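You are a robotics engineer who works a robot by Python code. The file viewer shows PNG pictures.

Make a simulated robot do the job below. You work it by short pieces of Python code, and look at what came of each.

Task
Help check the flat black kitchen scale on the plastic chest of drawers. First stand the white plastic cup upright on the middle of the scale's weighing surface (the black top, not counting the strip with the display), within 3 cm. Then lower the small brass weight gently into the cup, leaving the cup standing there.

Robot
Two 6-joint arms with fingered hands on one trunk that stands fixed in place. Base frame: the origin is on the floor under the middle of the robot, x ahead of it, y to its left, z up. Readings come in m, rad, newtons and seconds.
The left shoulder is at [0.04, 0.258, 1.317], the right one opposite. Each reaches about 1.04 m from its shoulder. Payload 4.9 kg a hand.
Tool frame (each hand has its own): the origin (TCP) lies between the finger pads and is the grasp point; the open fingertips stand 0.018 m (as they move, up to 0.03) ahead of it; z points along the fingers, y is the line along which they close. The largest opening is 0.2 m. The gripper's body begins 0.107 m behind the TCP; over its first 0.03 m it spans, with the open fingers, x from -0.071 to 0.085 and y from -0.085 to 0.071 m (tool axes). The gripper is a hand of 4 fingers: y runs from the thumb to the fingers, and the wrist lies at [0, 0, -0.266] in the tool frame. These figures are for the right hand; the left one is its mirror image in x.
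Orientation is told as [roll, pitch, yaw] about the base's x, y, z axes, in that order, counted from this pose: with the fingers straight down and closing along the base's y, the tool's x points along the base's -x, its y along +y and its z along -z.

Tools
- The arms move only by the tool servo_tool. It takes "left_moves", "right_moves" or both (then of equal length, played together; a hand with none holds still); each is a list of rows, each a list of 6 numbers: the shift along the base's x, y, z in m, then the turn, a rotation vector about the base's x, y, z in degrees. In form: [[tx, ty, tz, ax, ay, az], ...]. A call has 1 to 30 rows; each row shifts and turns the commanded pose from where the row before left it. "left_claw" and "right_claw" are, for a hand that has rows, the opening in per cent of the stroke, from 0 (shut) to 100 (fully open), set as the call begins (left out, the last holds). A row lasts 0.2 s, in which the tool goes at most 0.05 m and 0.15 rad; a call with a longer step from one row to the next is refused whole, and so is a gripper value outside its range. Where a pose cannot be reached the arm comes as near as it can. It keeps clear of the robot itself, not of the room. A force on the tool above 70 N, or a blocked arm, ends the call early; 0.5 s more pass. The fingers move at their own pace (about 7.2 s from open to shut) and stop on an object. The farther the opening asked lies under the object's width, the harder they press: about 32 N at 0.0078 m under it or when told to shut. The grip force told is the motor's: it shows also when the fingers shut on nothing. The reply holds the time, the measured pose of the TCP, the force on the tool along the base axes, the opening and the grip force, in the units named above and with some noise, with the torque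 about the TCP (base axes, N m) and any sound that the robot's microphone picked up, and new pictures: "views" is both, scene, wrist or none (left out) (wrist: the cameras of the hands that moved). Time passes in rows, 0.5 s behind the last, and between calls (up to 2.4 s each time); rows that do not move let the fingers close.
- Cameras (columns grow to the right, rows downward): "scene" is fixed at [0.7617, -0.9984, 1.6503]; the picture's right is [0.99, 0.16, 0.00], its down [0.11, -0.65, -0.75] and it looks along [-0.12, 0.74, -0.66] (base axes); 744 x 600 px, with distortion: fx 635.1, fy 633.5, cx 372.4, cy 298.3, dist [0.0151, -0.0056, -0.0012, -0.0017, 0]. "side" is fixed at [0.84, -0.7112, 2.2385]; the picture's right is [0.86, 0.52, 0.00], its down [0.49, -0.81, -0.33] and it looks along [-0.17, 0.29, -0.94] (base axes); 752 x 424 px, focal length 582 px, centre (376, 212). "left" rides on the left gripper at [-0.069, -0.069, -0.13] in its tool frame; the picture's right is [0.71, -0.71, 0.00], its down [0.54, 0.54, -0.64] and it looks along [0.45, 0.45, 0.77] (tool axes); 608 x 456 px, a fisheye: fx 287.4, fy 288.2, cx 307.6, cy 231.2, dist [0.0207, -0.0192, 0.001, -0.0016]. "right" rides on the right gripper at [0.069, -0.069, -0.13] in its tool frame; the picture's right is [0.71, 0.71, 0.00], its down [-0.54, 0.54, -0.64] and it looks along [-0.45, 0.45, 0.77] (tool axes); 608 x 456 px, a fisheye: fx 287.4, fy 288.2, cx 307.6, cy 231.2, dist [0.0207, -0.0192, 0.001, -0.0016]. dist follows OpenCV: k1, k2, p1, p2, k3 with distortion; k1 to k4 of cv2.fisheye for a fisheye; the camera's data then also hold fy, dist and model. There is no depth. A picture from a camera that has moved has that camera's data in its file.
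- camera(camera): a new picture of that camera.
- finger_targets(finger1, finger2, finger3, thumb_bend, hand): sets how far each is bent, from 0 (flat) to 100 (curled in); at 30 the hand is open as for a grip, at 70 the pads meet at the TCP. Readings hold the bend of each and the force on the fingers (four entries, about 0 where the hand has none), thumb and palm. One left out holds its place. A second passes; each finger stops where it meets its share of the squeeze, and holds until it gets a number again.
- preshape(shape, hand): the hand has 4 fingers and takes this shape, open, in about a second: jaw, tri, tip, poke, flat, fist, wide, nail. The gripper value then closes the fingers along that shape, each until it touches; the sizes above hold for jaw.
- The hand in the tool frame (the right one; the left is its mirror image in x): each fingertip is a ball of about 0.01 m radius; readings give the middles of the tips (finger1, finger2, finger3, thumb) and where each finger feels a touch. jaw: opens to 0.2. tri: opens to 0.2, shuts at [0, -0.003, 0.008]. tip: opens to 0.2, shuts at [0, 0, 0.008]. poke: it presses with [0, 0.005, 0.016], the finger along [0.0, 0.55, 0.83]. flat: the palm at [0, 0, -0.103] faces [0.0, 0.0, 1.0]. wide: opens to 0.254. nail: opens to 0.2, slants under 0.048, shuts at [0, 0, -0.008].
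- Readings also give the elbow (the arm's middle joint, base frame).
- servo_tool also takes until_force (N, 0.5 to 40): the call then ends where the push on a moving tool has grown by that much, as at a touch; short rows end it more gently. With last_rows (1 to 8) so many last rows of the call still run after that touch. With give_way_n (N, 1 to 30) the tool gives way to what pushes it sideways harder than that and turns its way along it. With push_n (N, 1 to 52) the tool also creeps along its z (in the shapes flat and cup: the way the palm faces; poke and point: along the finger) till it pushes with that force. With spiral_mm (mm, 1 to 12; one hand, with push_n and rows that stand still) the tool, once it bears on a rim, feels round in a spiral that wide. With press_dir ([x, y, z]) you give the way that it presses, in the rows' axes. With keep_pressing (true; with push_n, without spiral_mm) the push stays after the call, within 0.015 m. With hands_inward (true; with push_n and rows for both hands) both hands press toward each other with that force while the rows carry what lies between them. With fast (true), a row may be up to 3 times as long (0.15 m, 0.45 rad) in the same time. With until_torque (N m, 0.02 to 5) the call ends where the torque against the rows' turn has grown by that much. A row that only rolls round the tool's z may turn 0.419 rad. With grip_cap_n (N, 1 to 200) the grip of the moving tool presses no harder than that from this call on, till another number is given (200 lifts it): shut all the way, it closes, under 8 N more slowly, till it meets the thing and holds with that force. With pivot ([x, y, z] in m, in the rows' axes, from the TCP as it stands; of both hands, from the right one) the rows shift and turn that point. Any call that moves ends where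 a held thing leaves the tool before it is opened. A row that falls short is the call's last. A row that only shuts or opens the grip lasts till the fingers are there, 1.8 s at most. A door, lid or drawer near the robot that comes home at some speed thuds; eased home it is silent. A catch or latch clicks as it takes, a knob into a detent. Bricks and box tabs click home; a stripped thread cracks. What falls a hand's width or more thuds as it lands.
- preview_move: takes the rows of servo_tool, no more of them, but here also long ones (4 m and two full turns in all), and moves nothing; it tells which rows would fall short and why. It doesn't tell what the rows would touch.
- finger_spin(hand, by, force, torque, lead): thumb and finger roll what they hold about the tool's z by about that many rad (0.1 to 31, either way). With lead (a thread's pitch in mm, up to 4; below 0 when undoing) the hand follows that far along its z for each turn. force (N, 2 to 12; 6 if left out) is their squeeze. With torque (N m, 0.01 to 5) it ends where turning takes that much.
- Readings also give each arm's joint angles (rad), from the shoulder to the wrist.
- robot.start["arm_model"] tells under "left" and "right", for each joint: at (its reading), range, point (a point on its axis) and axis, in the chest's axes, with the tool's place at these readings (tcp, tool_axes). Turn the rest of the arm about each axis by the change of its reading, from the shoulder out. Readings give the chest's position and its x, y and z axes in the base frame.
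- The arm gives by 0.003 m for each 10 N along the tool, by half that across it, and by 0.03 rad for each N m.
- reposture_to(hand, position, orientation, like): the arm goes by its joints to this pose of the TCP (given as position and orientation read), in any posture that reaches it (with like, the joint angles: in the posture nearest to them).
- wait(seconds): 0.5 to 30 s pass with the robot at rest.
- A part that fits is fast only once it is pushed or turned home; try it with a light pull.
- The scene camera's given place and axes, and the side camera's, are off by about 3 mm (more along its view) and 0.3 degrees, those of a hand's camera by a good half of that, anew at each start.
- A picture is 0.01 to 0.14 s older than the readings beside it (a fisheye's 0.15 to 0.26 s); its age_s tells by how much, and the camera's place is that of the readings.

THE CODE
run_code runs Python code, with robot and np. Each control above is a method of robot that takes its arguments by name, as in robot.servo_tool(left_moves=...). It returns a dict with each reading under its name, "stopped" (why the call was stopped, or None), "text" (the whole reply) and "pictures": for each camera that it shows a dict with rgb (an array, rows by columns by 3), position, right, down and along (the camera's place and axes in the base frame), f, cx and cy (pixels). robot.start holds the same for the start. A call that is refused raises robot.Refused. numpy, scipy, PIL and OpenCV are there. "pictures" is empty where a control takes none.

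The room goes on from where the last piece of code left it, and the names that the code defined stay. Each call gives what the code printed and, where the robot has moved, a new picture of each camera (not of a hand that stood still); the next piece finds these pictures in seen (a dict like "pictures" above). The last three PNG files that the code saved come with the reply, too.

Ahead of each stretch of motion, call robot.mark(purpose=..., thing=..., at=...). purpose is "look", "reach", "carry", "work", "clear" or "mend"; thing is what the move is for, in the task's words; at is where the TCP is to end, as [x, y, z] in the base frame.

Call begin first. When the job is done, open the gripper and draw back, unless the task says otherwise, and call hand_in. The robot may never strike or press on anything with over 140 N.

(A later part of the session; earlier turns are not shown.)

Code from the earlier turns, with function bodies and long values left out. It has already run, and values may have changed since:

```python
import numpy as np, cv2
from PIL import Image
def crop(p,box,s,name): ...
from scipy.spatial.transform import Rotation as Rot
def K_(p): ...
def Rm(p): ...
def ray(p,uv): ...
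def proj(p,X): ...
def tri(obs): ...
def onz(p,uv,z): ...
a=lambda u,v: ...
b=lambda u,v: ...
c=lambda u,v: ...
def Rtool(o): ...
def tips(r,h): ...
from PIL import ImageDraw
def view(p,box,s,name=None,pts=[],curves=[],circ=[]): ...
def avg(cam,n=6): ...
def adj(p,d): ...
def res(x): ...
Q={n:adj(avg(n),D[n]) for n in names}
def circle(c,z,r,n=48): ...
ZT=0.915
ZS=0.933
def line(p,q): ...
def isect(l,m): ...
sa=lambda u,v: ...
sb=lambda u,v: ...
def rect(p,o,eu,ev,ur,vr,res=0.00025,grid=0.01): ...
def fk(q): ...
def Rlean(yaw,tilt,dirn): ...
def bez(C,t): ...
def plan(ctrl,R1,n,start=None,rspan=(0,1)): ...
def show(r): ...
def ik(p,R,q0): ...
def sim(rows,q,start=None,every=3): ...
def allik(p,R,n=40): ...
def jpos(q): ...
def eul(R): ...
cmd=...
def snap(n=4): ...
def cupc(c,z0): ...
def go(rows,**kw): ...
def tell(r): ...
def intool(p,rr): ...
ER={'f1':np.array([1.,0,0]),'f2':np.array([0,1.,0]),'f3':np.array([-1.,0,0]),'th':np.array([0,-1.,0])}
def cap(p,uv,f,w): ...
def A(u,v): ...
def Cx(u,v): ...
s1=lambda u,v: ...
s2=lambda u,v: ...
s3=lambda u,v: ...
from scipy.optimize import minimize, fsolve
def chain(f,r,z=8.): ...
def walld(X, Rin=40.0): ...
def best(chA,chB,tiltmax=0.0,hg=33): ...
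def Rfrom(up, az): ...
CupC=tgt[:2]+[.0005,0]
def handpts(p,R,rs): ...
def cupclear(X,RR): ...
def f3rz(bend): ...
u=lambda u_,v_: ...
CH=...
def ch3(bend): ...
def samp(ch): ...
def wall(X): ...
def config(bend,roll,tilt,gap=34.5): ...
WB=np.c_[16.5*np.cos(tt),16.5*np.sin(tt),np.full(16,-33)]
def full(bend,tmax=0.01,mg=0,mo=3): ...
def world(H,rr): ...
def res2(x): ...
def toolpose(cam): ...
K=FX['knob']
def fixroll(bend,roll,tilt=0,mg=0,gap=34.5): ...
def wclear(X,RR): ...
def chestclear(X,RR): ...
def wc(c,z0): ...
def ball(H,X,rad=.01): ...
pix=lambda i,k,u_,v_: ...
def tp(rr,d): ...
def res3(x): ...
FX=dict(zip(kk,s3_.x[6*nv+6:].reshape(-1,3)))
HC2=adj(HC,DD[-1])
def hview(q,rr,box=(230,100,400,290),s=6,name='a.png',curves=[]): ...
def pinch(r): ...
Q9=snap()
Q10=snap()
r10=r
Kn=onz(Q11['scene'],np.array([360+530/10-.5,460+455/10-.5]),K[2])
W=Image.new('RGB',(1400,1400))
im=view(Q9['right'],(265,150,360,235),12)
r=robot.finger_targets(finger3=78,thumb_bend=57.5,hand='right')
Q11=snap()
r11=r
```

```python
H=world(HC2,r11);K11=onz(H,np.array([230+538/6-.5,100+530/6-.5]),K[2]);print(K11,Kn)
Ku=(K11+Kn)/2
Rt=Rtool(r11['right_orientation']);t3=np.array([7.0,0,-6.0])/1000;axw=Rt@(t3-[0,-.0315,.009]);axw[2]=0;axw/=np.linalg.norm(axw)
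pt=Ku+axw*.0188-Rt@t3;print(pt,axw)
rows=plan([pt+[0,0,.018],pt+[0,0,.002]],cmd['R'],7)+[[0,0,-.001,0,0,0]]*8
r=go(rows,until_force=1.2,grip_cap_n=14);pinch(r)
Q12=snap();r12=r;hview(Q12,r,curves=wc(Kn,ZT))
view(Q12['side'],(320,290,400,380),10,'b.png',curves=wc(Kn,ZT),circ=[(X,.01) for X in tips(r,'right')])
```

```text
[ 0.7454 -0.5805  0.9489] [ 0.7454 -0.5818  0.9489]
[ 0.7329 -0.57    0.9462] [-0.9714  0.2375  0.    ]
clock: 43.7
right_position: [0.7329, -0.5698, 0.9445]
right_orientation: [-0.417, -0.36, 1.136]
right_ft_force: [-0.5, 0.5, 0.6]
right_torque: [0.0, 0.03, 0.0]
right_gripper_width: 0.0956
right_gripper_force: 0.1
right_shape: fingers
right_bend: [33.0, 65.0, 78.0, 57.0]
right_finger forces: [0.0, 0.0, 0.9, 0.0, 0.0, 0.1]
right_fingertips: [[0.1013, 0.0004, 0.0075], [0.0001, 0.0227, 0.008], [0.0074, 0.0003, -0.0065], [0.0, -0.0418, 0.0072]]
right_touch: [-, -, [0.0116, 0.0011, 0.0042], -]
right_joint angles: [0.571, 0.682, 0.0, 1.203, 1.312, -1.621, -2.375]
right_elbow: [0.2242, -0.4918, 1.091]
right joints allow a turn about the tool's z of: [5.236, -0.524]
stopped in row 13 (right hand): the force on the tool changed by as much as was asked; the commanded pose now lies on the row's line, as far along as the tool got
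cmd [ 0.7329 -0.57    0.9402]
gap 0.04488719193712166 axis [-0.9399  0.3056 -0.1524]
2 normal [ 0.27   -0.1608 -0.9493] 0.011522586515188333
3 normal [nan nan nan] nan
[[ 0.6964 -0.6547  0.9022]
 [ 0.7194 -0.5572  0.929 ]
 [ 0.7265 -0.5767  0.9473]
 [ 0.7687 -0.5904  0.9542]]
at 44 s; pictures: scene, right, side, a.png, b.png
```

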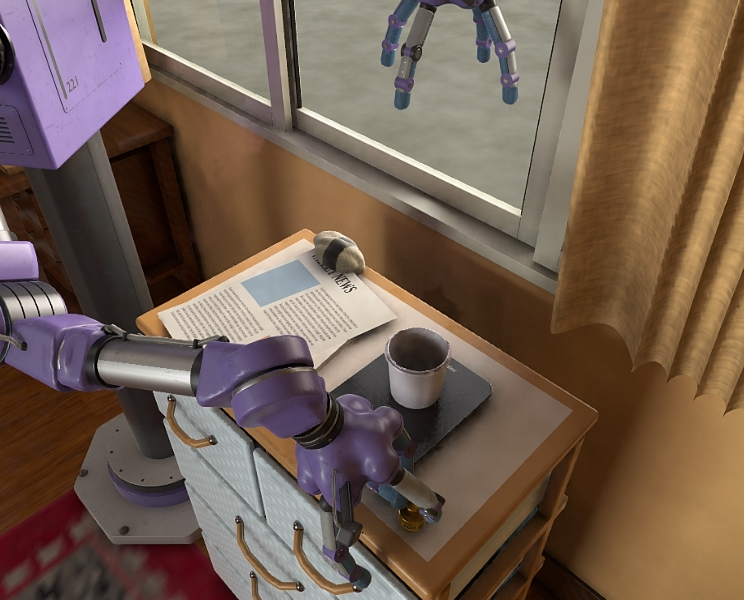

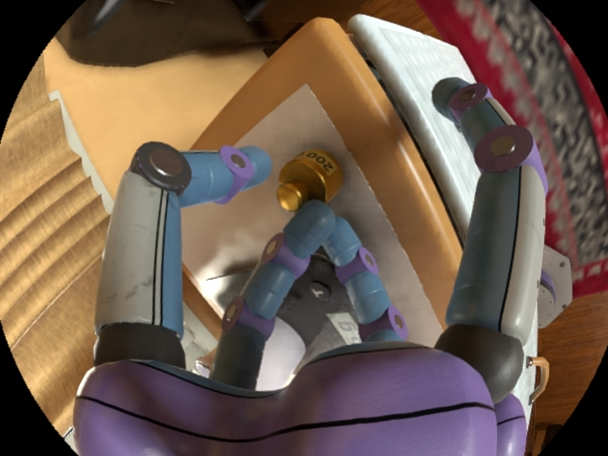

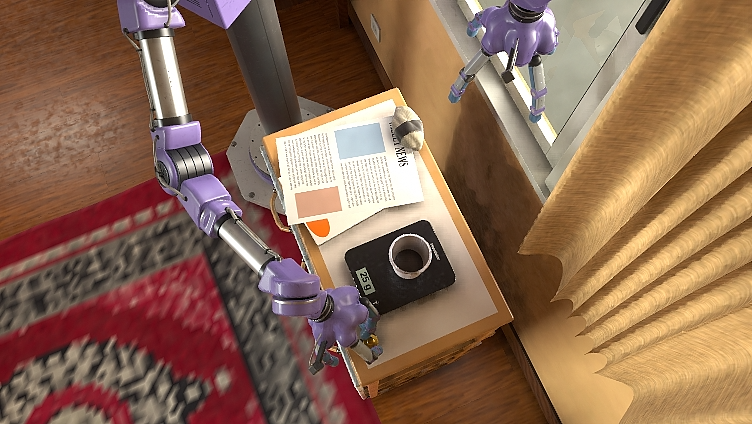

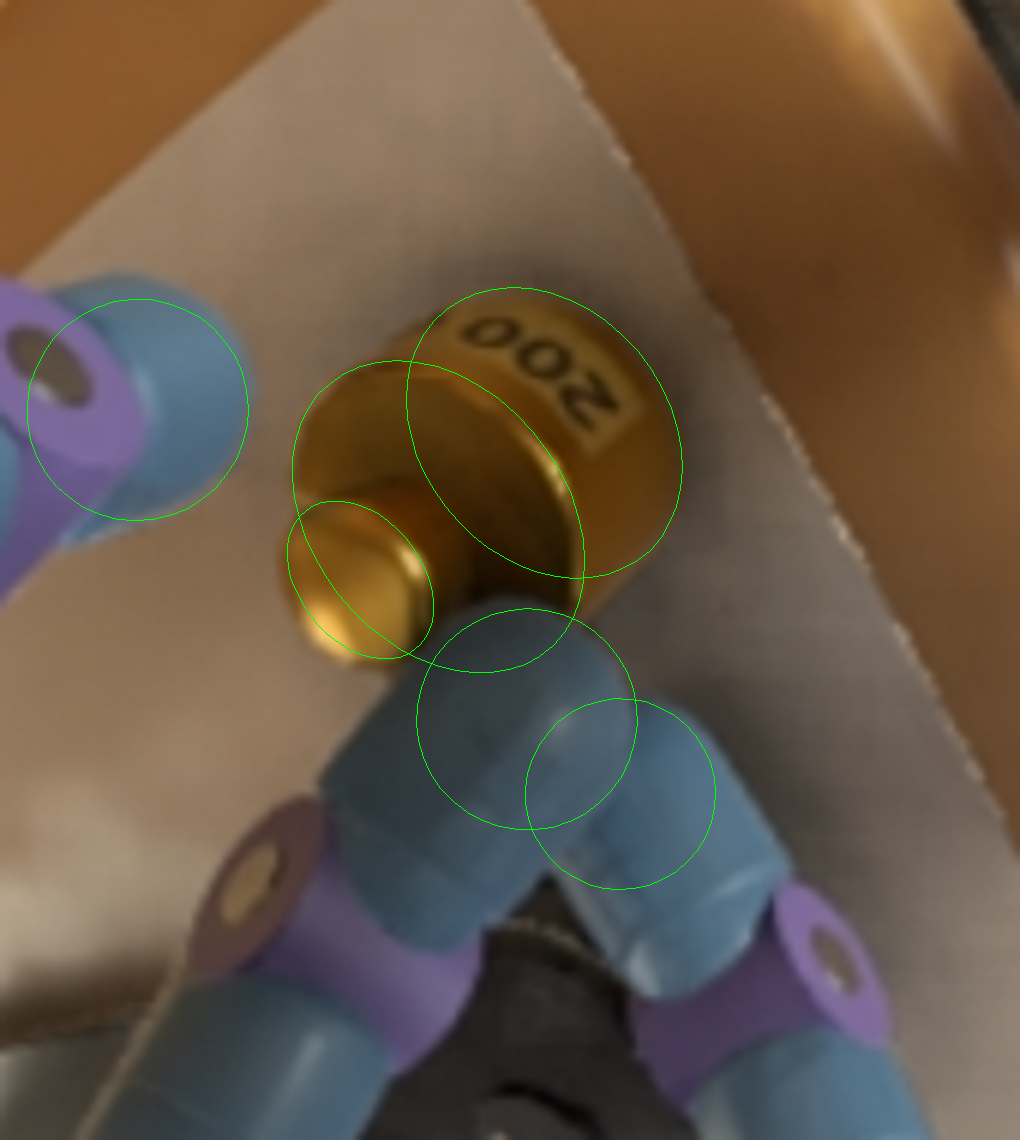

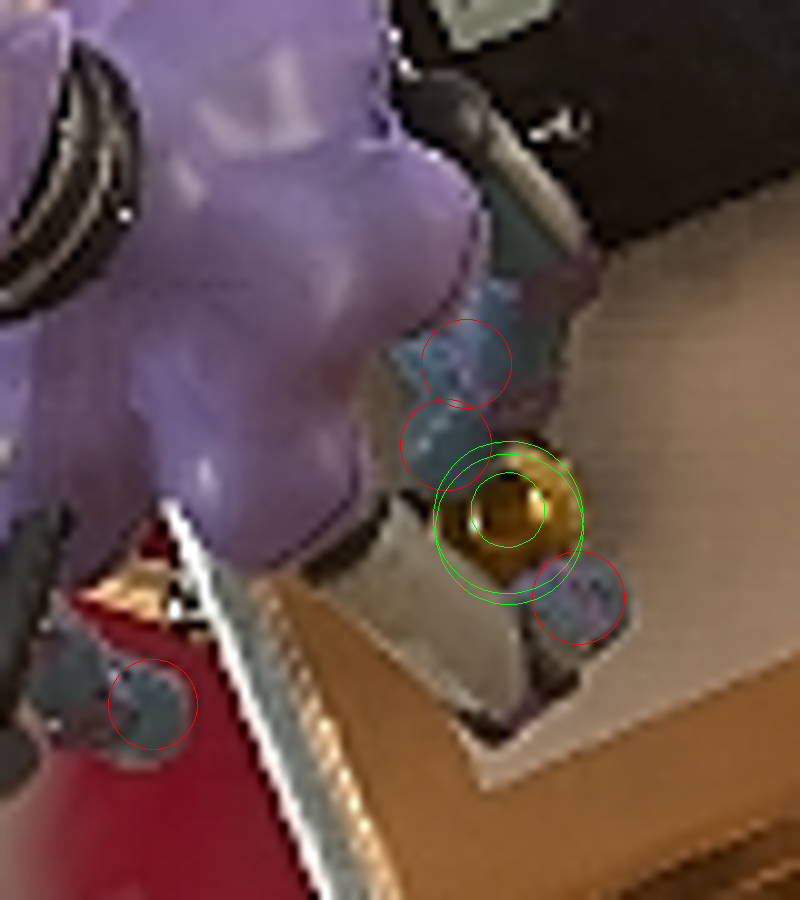

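```python
cmd['p']=np.array([0.7329,-0.57,0.9443])
r=robot.finger_targets(thumb_bend=65.5,hand='right');tell(r);pinch(r)
r=go([[.002,-.0005,.0003,0,0,0]]*3+[[0]*6]*4);pinch(r)
Q13=snap();r13=r;hview(Q13,r,curves=wc(Kn,ZT))
view(Q13['scene'],(360,460,460,550),10,'c.png',curves=wc(Kn,ZT),circ=[(X,.01) for X in tips(r,'right')])
view(Q13['side'],(320,290,400,380),10,'b.png',curves=wc(Kn,ZT),circ=[(X,.01) for X in tips(r,'right')])
```

```text
clock: 45.0
right_position: [0.7337, -0.5691, 0.9451]
right_orientation: [-0.417, -0.359, 1.139]
right_ft_force: [0.8, 1.0, 2.5]
right_mean force: [0.01, 0.08, 1.63]
right_torque: [0.0, 0.03, -0.02]
right_gripper_width: 0.0899
right_gripper_force: 9.3
right_shape: fingers
right_bend: [33.0, 65.0, 79.0, 65.0]
right_finger forces: [0.0, 0.0, 9.3, 0.0, 8.9, 0.1]
right_fingertips: [[0.1013, 0.0004, 0.0075], [0.0001, 0.0227, 0.008], [0.0103, 0.0033, -0.0084], [0.0002, -0.0235, 0.0083]]
right_touch: [-, -, [0.0071, -0.0038, -0.0052], [0.001, -0.0193, 0.0032]]
right_joint angles: [0.572, 0.681, 0.0, 1.204, 1.312, -1.623, -2.375]
right_elbow: [0.2265, -0.4928, 1.0929]
gap 0.03315328038068028 axis [-0.9955  0.0932  0.0176]
2 normal [ 0.9898 -0.062   0.128 ] 0.008419619943916708
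3 normal [-0.9185  0.1271  0.3745] 0.006655073252789934
[[ 0.6975 -0.6541  0.9029]
 [ 0.7202 -0.5566  0.9296]
 [ 0.7229 -0.5772  0.9474]
 [ 0.7559 -0.5803  0.9468]]
clock: 47.0
right_position: [0.7405, -0.5709, 0.946]
right_orientation: [-0.417, -0.359, 1.135]
right_ft_force: [1.1, 0.1, 2.4]
right_mean force: [0.27, -0.21, 1.12]
right_torque: [-0.03, 0.0, -0.01]
right_gripper_width: 0.089
right_gripper_force: 11.5
right_shape: fingers
right_bend: [33.0, 65.0, 79.0, 65.0]
right_finger forces: [0.0, 0.0, 11.1, 0.0, 11.2, 0.1]
right_fingertips: [[0.1013, 0.0004, 0.0075], [0.0001, 0.0227, 0.008], [0.0103, 0.004, -0.0092], [-0.0003, -0.0216, 0.0071]]
right_touch: [-, -, [0.0073, -0.0005, -0.0029], [0.0018, -0.0165, 0.0025]]
right_joint angles: [0.6, 0.668, 0.0, 1.169, 1.297, -1.623, -2.391]
right_elbow: [0.2302, -0.4883, 1.0946]
right joints allow a turn about the tool's z of: [5.411, -0.524]
cmd [ 0.7389 -0.5715  0.9452]
gap 0.032146695008974095 axis [-0.9975  0.0693  0.0162]
2 normal [ 0.9409  0.1188 -0.3171] 0.008303011501858828
3 normal [-0.9835  0.0405  0.1763] 0.00718192174839019
[[ 0.7039 -0.6558  0.9038]
 [ 0.727  -0.5583  0.9305]
 [ 0.7287 -0.5787  0.9487]
 [ 0.7608 -0.5809  0.9482]]
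at 47 s; pictures: scene, right, side, a.png, c.png, b.png
```

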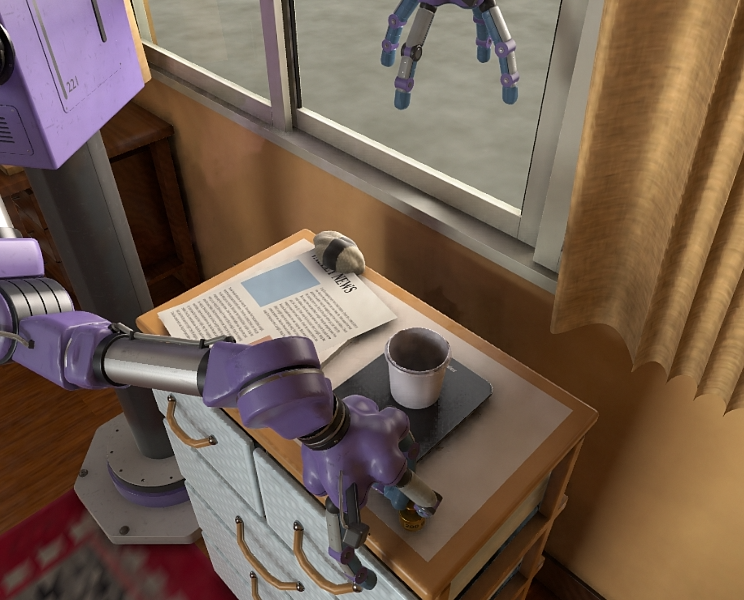

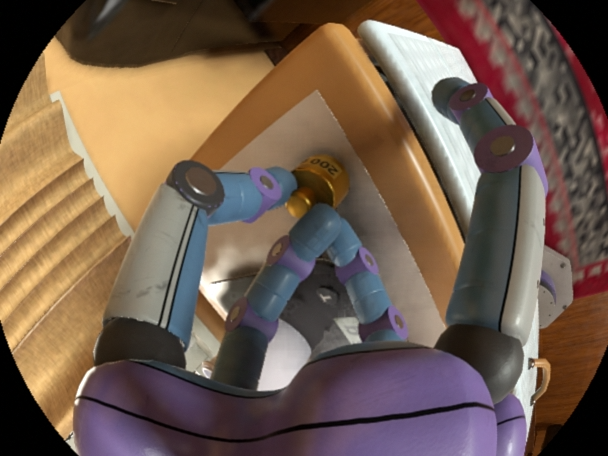

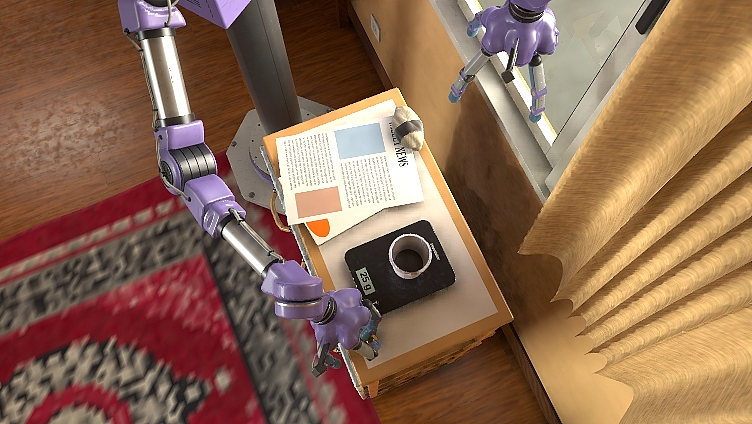

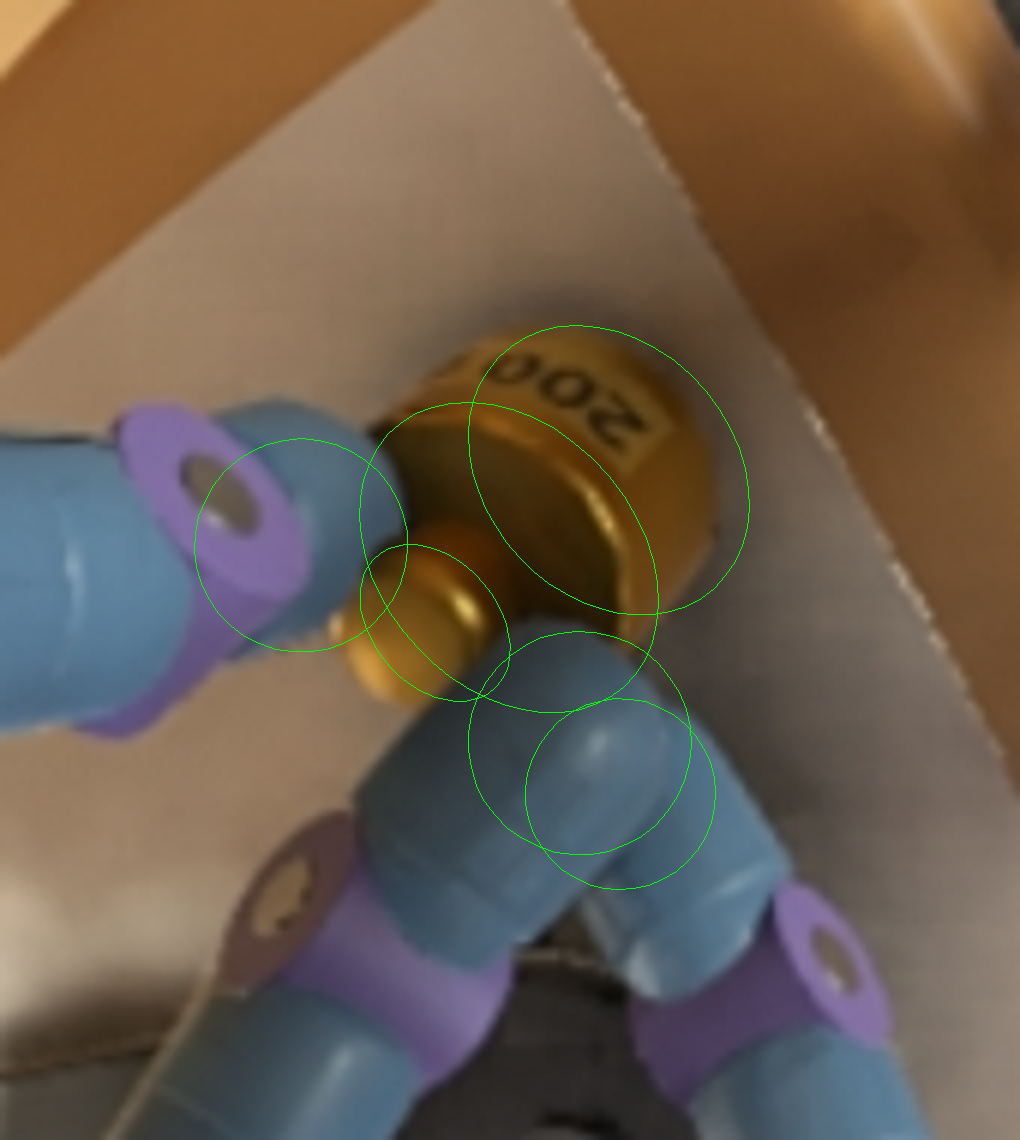

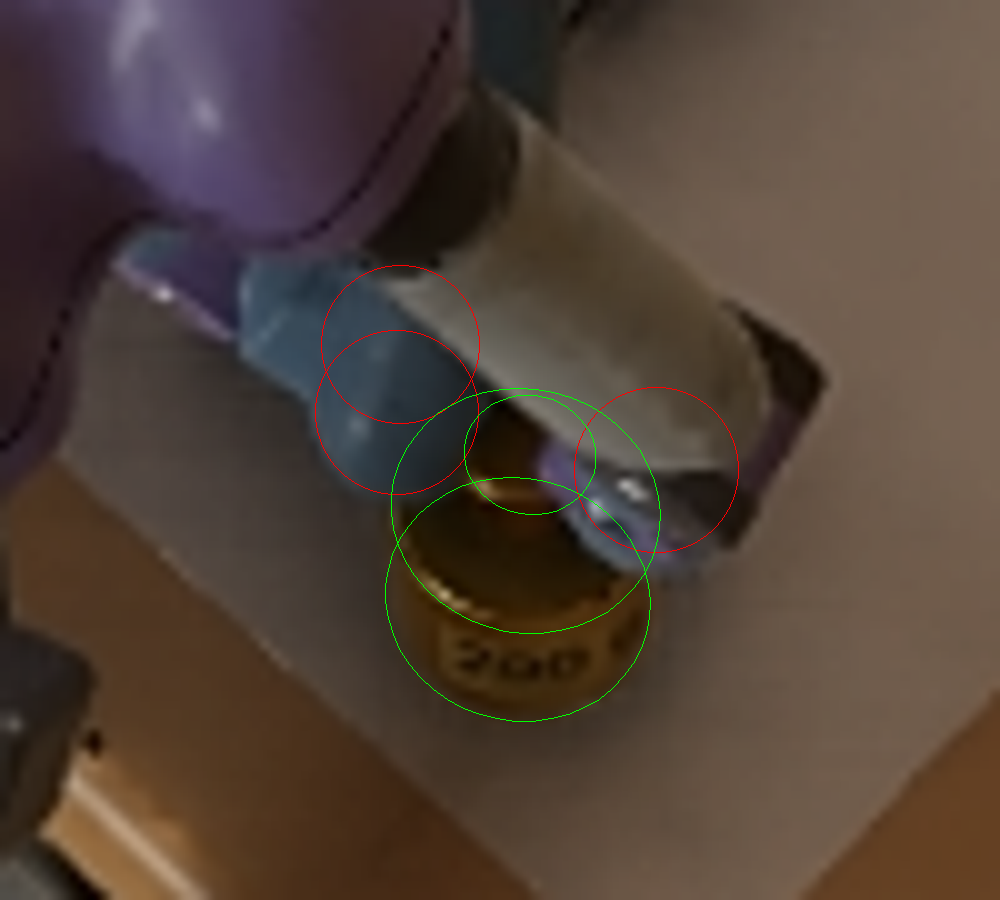

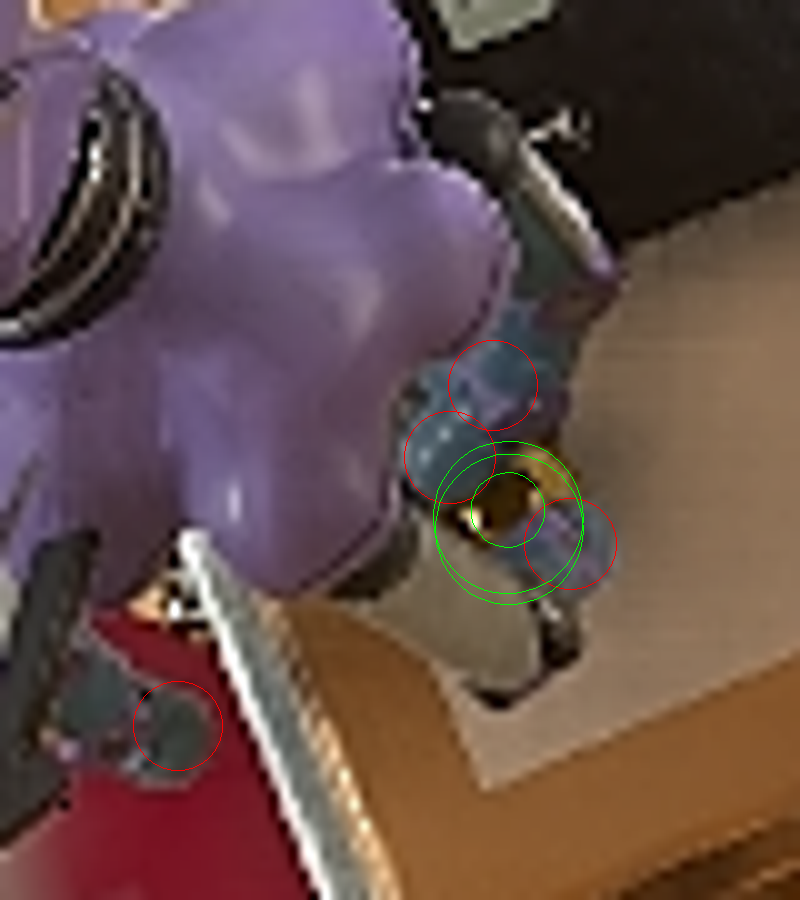

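```python
r=go([[0,0,.0015,0,0,0]]*4+[[0]*6]*2);pinch(r)
Q14=snap();r14=r
if r['stopped'] is None:
    r=robot.wait(seconds=2.0);tell(r);pinch(r)
Q15=snap();r15=r
def strip(qs,name='a.png',box=(270,140,360,240),s=5):
    W=Image.new('RGB',((box[2]-box[0])*s*len(qs),(box[3]-box[1])*s))
    for i,q in enumerate(qs): W.paste(view(q['right'],box,s),((box[2]-box[0])*s*i,0))
    W=Image.fromarray((255*(np.array(W)/255.)**.7).astype(np.uint8));d=ImageDraw.Draw(W)
    for x in range(0,W.size[0],50):
        for y in range(0,W.size[1],50): d.point([x,y],fill='lime')
    W.save(name)
strip([Q13,Q14,Q15])
def shift(qa,qb,box=(300,158,345,200)):
    g=lambda q:cv2.resize(q['right']['rgb'][...,0].astype(np.float32),None,fx=6,fy=6,interpolation=cv2.INTER_CUBIC)
    x0,y0,x1,y1=np.array(box)*6;res_=cv2.matchTemplate(g(qb)[y0-72:y1+72,x0-72:x1+72],g(qa)[y0:y1,x0:x1],cv2.TM_CCOEFF_NORMED)
    _,v,_,l=cv2.minMaxLoc(res_);return (np.array(l)-72)/6,round(v,3)
print(shift(Q13,Q14),shift(Q14,Q15))
```

```text
clock: 48.2
right_position: [0.7398, -0.5717, 0.9496]
right_orientation: [-0.416, -0.359, 1.135]
right_ft_force: [-0.1, -0.7, -1.9]
right_mean force: [-0.23, -0.09, -1.87]
right_torque: [0.01, 0.02, -0.02]
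right_gripper_width: 0.0889
right_gripper_force: 10.4
right_shape: fingers
right_bend: [33.0, 65.0, 79.0, 65.0]
right_finger forces: [0.0, 0.0, 9.8, 0.1, 10.4, 0.0]
right_fingertips: [[0.1013, 0.0004, 0.0075], [0.0001, 0.0227, 0.008], [0.0108, 0.0051, -0.0077], [-0.0002, -0.0204, 0.0072]]
right_touch: [-, -, [0.0062, -0.0003, -0.0042], [0.0026, -0.016, 0.0028]]
right_joint angles: [0.602, 0.672, 0.0, 1.176, 1.302, -1.634, -2.382]
right_elbow: [0.2329, -0.4901, 1.0971]
right joints allow a turn about the tool's z of: [5.236, -0.524]
cmd [ 0.7389 -0.5715  0.9512]
gap 0.03151602766847371 axis [-0.9977  0.0632 -0.0239]
2 normal [0.9771 0.1955 0.0837] 0.00791012010022604
3 normal [-0.9819 -0.0942  0.1641] 0.006823488843692793
[[ 0.7032 -0.6566  0.9074]
 [ 0.7263 -0.5591  0.9341]
 [ 0.7277 -0.5792  0.9505]
 [ 0.7592 -0.5812  0.9512]]
clock: 50.2
right_position: [0.74, -0.5717, 0.9501]
right_orientation: [-0.416, -0.359, 1.135]
right_ft_force: [-0.3, 0.2, -2.3]
right_mean force: [0.06, -0.13, -2.0]
right_torque: [0.02, 0.0, 0.02]
right_gripper_width: 0.0889
right_gripper_force: 10.6
right_shape: fingers
right_bend: [33.0, 65.0, 79.0, 65.0]
right_finger forces: [0.0, 0.1, 9.9, 0.0, 10.5, 0.1]
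right_fingertips: [[0.1013, 0.0004, 0.0075], [0.0001, 0.0227, 0.008], [0.0108, 0.0051, -0.0077], [-0.0002, -0.0204, 0.0072]]
right_touch: [-, -, [0.0056, -0.0006, -0.0041], [0.0021, -0.0151, 0.0026]]
right_joint angles: [0.604, 0.672, 0.0, 1.175, 1.302, -1.634, -2.382]
right_elbow: [0.2329, -0.4901, 1.0971]
gap 0.03151602766847371 axis [-0.9977  0.0632 -0.0239]
2 normal [0.9687 0.2248 0.1058] 0.008514105942493317
3 normal [-0.9879  0.0299  0.1525] 0.007385120175054704
[[ 0.7034 -0.6566  0.9079]
 [ 0.7265 -0.5591  0.9346]
 [ 0.7279 -0.5792  0.951 ]
 [ 0.7594 -0.5812  0.9517]]
(array([4.8333, 2.8333]), 0.896) (array([0., 0.]), 0.999)
at 50 s; pictures: scene, right, side, a.png
```

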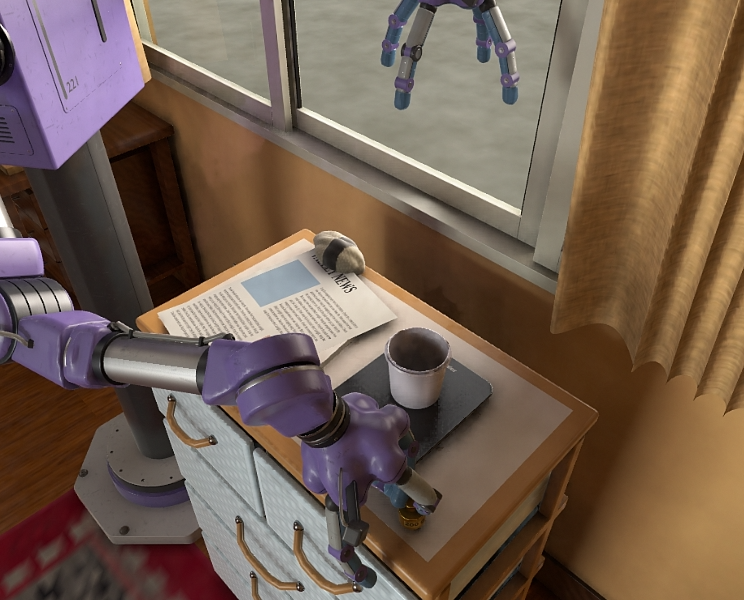

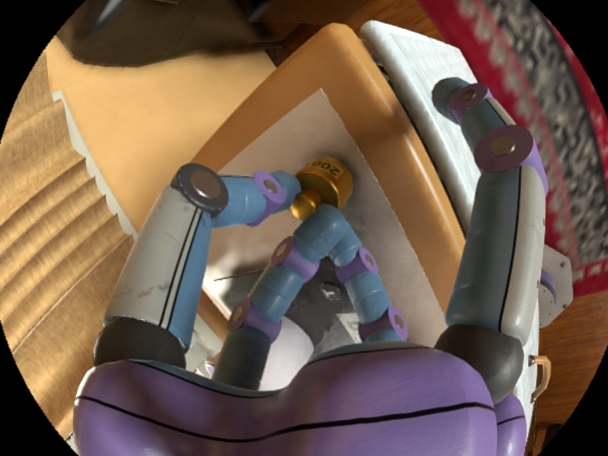

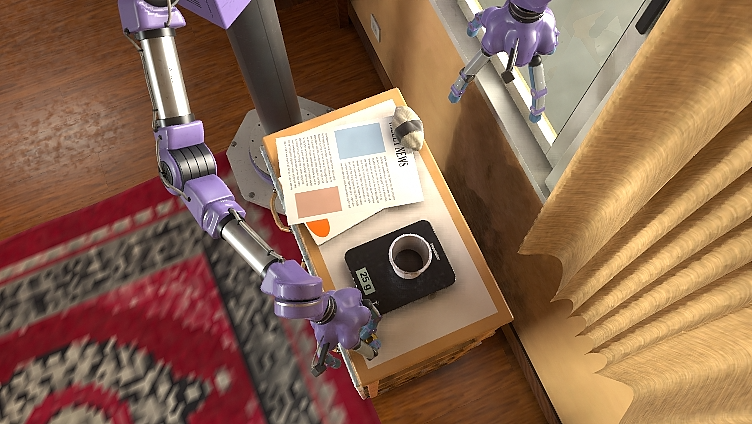

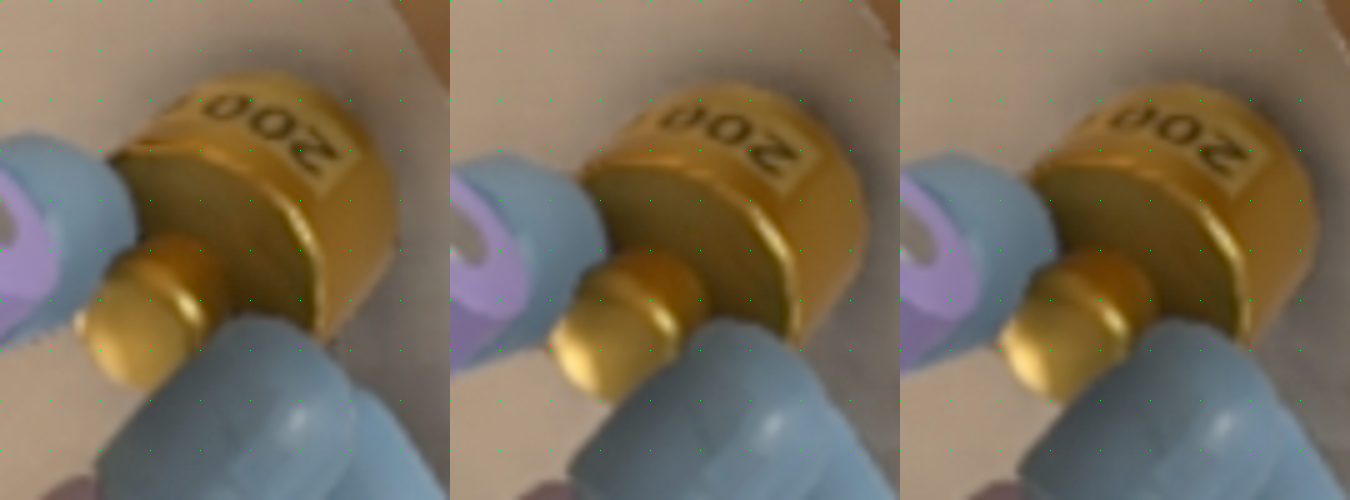

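```python
def chains(r):
    T_=np.array(r['right_fingertips'])*1000;out=[]
    for f,t_ in zip(['f1','f2','f3','th'],T_):
        ch=chain(f,t_@ER[f],t_[2])[0];lat=t_-ch[-1];w=(ch[:,2]-ch[0,2])/(ch[-1,2]-ch[0,2]);out.append(ch+np.outer(w,lat))
    return out
chs=chains(r15);Rt=Rtool(r15['right_orientation']);pt=np.array(r15['right_position'])
H=world(HC2,r15);H['rgb']=Q15['right']['rgb']
def fcurves(p,chs,pt,Rt):
    cv=[]
    for ch in chs:
        P_,R_=samp(ch)
        for X,rad in list(zip(P_,R_))[14::3]: cv.append(ball(p,Rt@X/1000+pt,rad/1000))
    return cv
view(H,(160,130,420,360),5,'a.png',curves=fcurves(H,chs[2:],pt,Rt))
view(Q15['side'],(330,290,400,370),12,'b.png',curves=fcurves(Q15['side'],chs[2:],pt,Rt))
mt=(chs[2][-1]+chs[3][-1])/2
def solve(dr,dt,mg=0):
    exw=Rt@(chs[2][-1]-chs[3][-1]);exw/=np.linalg.norm(exw);ey=np.cross([0,0,1],exw)
    dR=Rot.from_rotvec(np.radians(dr)*exw+np.radians(dt)*ey).as_matrix();R=dR@Rt
    def con(x): return np.concatenate([walld((samp(ch)[0]-mt)@R.T+x,40.2)-samp(ch)[1]-mg for ch in chs[2:]]+[walld(WB@dR.T+x)-2])
    x=minimize(lambda x:x[2],[0,0,80],constraints={'type':'ineq','fun':con},method='SLSQP').x
    out=[]
    for f in ['f1','f2']:
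        cs=[]
        for rr in np.arange(40,111,2.5):
            P_,R_=samp(CH[f](rr));X=(P_-mt)@R.T+x;cs.append((min((wall(X)-R_).min(),(X[:,2]-R_).min()).round(1),rr,np.hypot(*X[-1,:2]).round()))
        out.append(np.array(max(cs)))
    return x,R,out
for dt in [-6,-3,0,3]:
    for dr in [-6,-3,0,3]:
        x,R,o_=solve(dr,dt);print(dr,dt,'drop',(x[2]-37).round(1),x.round(1),o_)
```

```text
-6 -6 drop 10.6 [-6.4  0.1 47.6] [array([ 4.6, 62.5, 52. ]), array([16.3, 57.5, 67. ])]
-3 -6 drop 10.2 [-6.7 -2.8 47.2] [array([ 6.9, 62.5, 56. ]), array([14.2, 55. , 63. ])]
0 -6 drop 10.1 [-6.9 -5.7 47.1] [array([ 9.3, 60. , 58. ]), array([12.3, 55. , 61. ])]
3 -6 drop 10.5 [-6.7 -8.5 47.5] [array([12.4, 60. , 61. ]), array([10.5, 57.5, 61. ])]
-6 -3 drop 9.8 [-4.3 -0.5 46.8] [array([ 3. , 62.5, 51. ]), array([13.5, 55. , 62. ])]
-3 -3 drop 9.7 [-4.3 -3.3 46.7] [array([ 5.2, 62.5, 54. ]), array([11.2, 55. , 60. ])]
0 -3 drop 9.8 [-4.5 -6.4 46.8] [array([ 8., 60., 56.]), array([ 9.1, 57.5, 60. ])]
3 -3 drop 10.3 [-4.7 -9.2 47.3] [array([11.3, 60. , 60. ]), array([ 7.8, 57.5, 58. ])]
-6 0 drop 9.5 [-2.1 -1.1 46.5] [array([ 1.4, 62.5, 49. ]), array([10.6, 55. , 59. ])]
-3 0 drop 9.4 [-2.2 -4.  46.4] [array([ 3.7, 62.5, 53. ]), array([ 8.2, 57.5, 59. ])]
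0 0 drop 9.7 [-2.2 -6.8 46.7] [array([ 6.6, 60. , 55. ]), array([ 6.5, 57.5, 56. ])]
3 0 drop 10.3 [-2.4 -9.9 47.3] [array([10.1, 60. , 59. ]), array([ 5.3, 57.5, 54. ])]
-6 3 drop 9.2 [ 0.1 -1.6 46.2] [array([ 0.1, 62.5, 47. ]), array([ 7.8, 55. , 56. ])]
-3 3 drop 9.4 [ 0.  -4.6 46.4] [array([ 2.6, 62.5, 52. ]), array([ 5.8, 57.5, 55. ])]
0 3 drop 9.7 [ 0.  -7.5 46.7] [array([ 5.8, 60. , 54. ]), array([ 4.2, 57.5, 53. ])]
3 3 drop 10.6 [ -0.1 -10.3  47.6] [array([ 9.3, 60. , 58. ]), array([ 2.6, 57.5, 50. ])]
at 50 s; pictures: a.png, b.png
```

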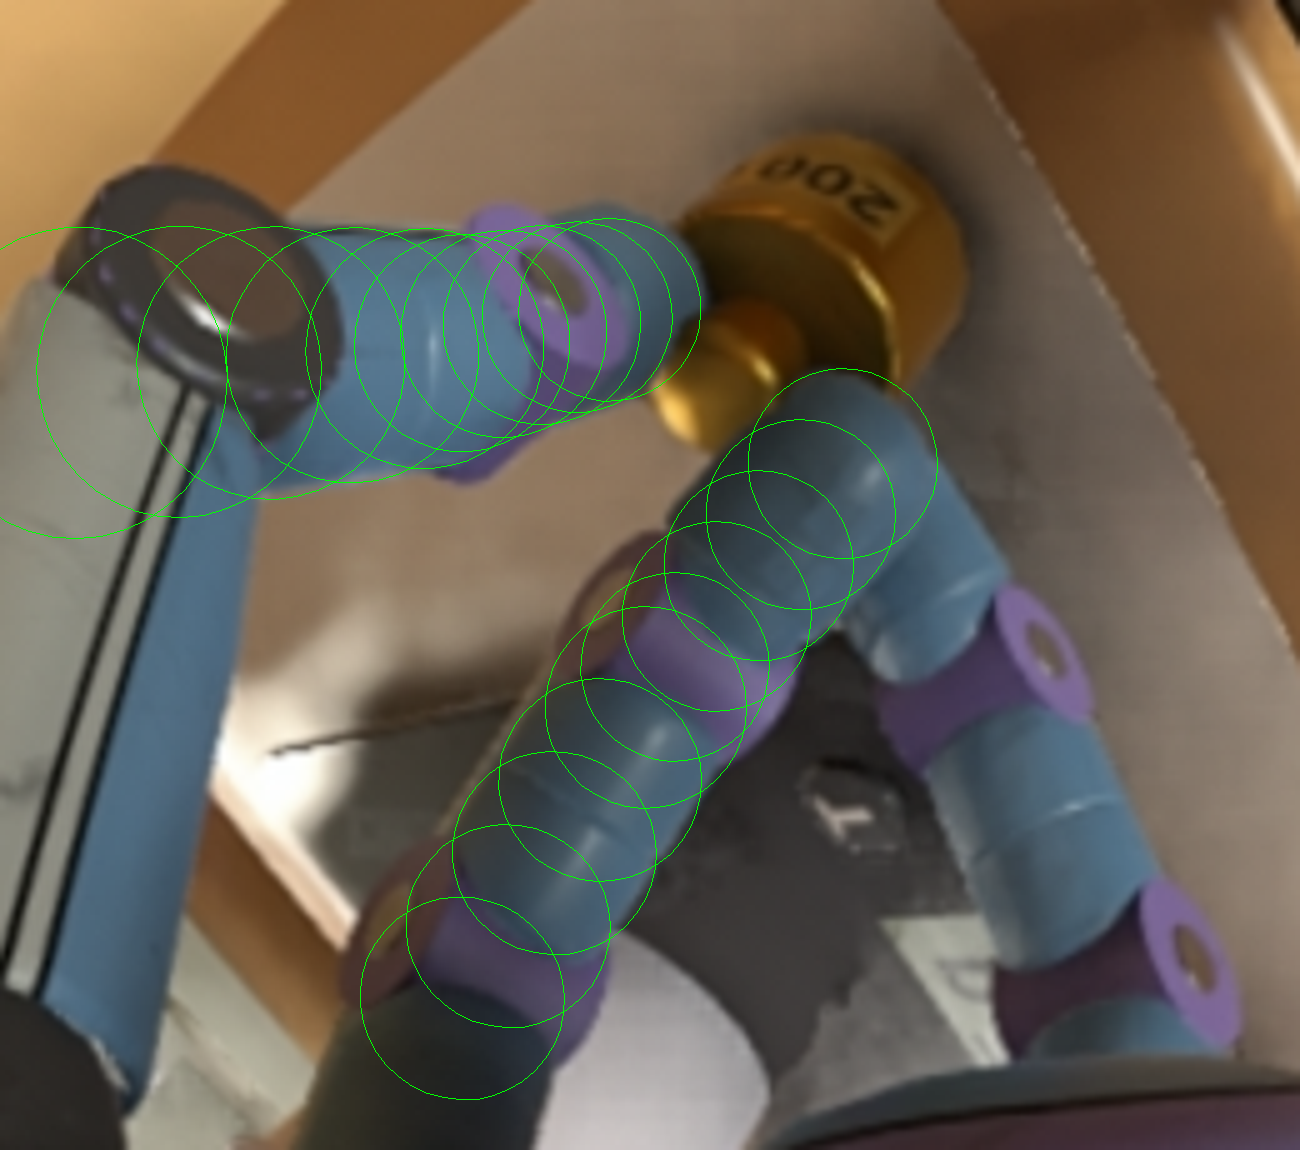

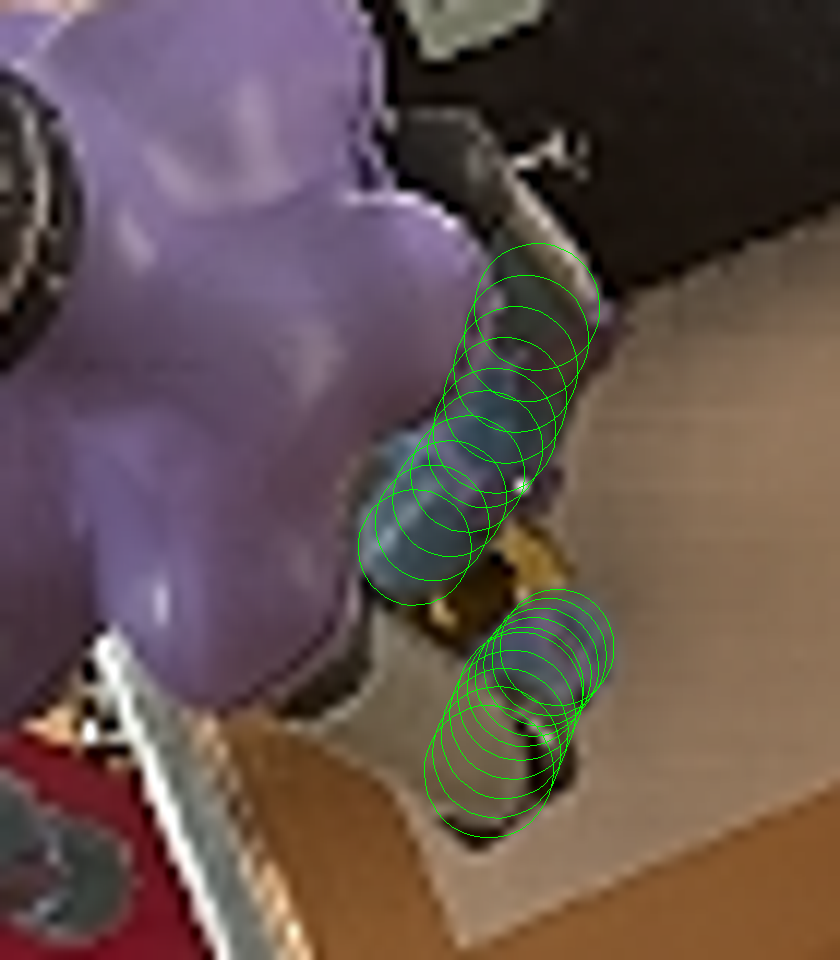

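```python
x_in,R_in,_=solve(0,-3)
chc=[CH['f1'](62.5),CH['f2'](60),chs[2],chs[3]]
def allpts(chl):
    s_=[samp(c_) for c_ in chl];return np.vstack([a_[0] for a_ in s_]),np.concatenate([a_[1] for a_ in s_])
PA,RA=allpts(chc)
disp=np.array([FX['d1']*(1-t)*.5+FX['d2']*(1-t)*.5+FX['d3']*t*.5+FX['d4']*t*.5 for t in (.15,.3,.5,.7)])
for dy in [0,-10,-20,-30,-40]:
    Rz=Rot.from_rotvec([0,0,np.radians(dy)]).as_matrix();R=Rz@R_in;p=np.r_[CupC,ZS]+(Rz@x_in-R@mt)/1000
    q,e=ik(p,R,r['right_joint angles']);q2,e2=ik(p+[0,0,.095],R,q);X=PA/1000@R.T+p;cam=R@HC2['position']+p
    occ=[]
    for d_ in disp:
        u_=(d_-cam)/np.linalg.norm(d_-cam);occ.append((np.linalg.norm(np.cross(X-cam,u_),axis=1)*1000-RA).min())
    print(dy,q.round(2),round(e+e2,4),jpos(q)[3],np.round(occ))
def clear_at(x,R,parts=False):
    X=(PA-mt)@R.T+x;d=np.minimum(wall(X)-RA,X[:,2]-RA);wb=np.vstack([WB,WB+[0,0,11],WB+[0,0,22]])+x
    return np.r_[d.reshape(4,-1).min(1),wall(wb).min()] if parts else np.r_[d,wall(wb)]
for z in [135,125,115,105,95,85,75,65,57,52,48]:
    s=minimize(lambda v:-v[2],[-4,-6,0],constraints={'type':'ineq','fun':lambda v:clear_at(np.r_[v[:2],z],R_in)-v[2]},method='SLSQP')
    print(z,s.x.round(1),clear_at(np.r_[x_in[:2]+[-4*min(1,(z-47)/50),0],z],R_in,True).round(1))
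```

```text
0 [ 0.52  0.4   0.    1.58  1.18 -1.99 -1.93] 0.0 [ 0.24   -0.4045  1.0361] [ 2.  6. 12. 18.]
-10 [ 0.51  0.35  0.    1.62  1.06 -2.01 -1.76] 0.0 [ 0.2404 -0.3877  1.0283] [11. 15. 21. 28.]
-20 [ 0.51  0.3   0.    1.63  0.94 -2.03 -1.59] 0.0 [ 0.2441 -0.3672  1.0225] [21. 25. 31. 38.]
-30 [ 0.53  0.23  0.    1.63  0.81 -2.07 -1.43] 0.0 [ 0.2505 -0.3447  1.0195] [31. 35. 41. 47.]
-40 [ 0.55  0.17  0.    1.61  0.69 -2.1  -1.27] 0.0 [ 0.2589 -0.3221  1.0198] [41. 44. 50. 55.]
135 [-10.4 -11.1  20.4] [17.4 20.8 43.7 48.9 22.8]
125 [ -9.6 -10.6  13.1] [ 9.8 14.  34.3 40.6 15.9]
115 [-10.2 -10.5   9.1] [ 4.9  9.7 25.2 33.  12.9]
105 [ -9.9 -10.2   8.6] [ 4.8  9.4 16.6 26.6 12.1]
95 [-6.9 -9.5 10. ] [ 8.2 12.9  9.6 21.7 11.3]
85 [-4.1 -8.8  8.8] [ 8.6 13.1  6.2 17.8 11.1]
75 [-3.  -8.5  9. ] [ 9.1 13.3  6.1 13.8 10.8]
65 [-3.6 -6.3  8.2] [ 9.5 13.5  6.   9.3 10.5]
57 [-4.  -6.1  5. ] [ 9.9 13.7  4.4  5.4 10.2]
52 [-4.  -6.   2.7] [10.1 13.5  2.5  2.9 10. ]
48 [-4.3 -6.1  1. ] [8.8 9.5 1.  1.  9.8]
at 50 s; pictures: none, as the robot has not moved
```

```python
Rz=Rot.from_rotvec([0,0,np.radians(-10)]).as_matrix();Rin=Rz@R_in
def incup(x): return np.r_[CupC,ZS]+(Rz@np.array(x,float)-Rin@mt)/1000
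robot.mark(purpose='carry',thing='small brass weight',at=[float(v) for v in incup(x_in)])
r=go(plan([cmd['p']+[0,0,.012]],cmd['R'],5))
if r['stopped'] is None and r['right_finger forces'][2]>8:
    r=robot.finger_targets(finger1=49,finger2=50,hand='right');tell(r);pinch(r)
Q16=snap();r16=r;print(shift(Q15,Q16));strip([Q15,Q16])
```

```text
clock: 51.7
right_position: [0.7403, -0.5722, 0.9625]
right_orientation: [-0.416, -0.359, 1.135]
right_ft_force: [-0.2, -0.7, -2.0]
right_torque: [0.0, 0.0, -0.03]
right_gripper_width: 0.0889
right_gripper_force: 10.2
right_shape: fingers
right_bend: [33.0, 65.0, 79.0, 65.0]
right_finger forces: [0.1, 0.1, 9.8, 0.0, 10.5, 0.1]
right_fingertips: [[0.1013, 0.0004, 0.0075], [0.0001, 0.0227, 0.008], [0.0108, 0.0051, -0.0077], [-0.0002, -0.0204, 0.0072]]
right_touch: [-, -, [0.007, -0.0016, -0.0045], [0.0024, -0.0162, 0.0036]]
right_joint angles: [0.613, 0.681, 0.0, 1.19, 1.318, -1.663, -2.361]
right_elbow: [0.233, -0.4914, 1.0964]
right joints allow a turn about the tool's z of: [5.236, -0.524]
cmd [ 0.7389 -0.5715  0.9632]
clock: 53.0
right_position: [0.739, -0.5731, 0.9639]
right_orientation: [-0.417, -0.359, 1.135]
right_ft_force: [0.7, 0.3, -0.3]
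right_mean force: [-0.36, -0.06, -0.55]
right_torque: [0.0, 0.02, 0.02]
right_gripper_width: 0.0631
right_gripper_force: 0.1
right_shape: fingers
right_bend: [44.0, 60.0, 78.0, 65.0]
right_finger forces: [0.0, 0.1, 0.0, 0.1, 0.1, 0.0]
right_fingertips: [[0.0753, 0.0001, 0.0113], [-0.0002, 0.0352, 0.0065], [0.0063, -0.0001, -0.0063], [-0.0006, -0.0236, 0.009]]
right_joint angles: [0.613, 0.681, 0.0, 1.19, 1.319, -1.663, -2.36]
right_elbow: [0.2341, -0.4923, 1.1007]
gap 0.028878192464210774 axis [-0.9864  0.1526  0.061 ]
[[ 0.7148 -0.6356  0.9277]
 [ 0.7153 -0.554   0.9451]
 [ 0.7334 -0.5793  0.9671]
 [ 0.7619 -0.5837  0.9654]]
(array([-12., -12.]), 0.145)
at 53 s; pictures: scene, right, side, a.png
```

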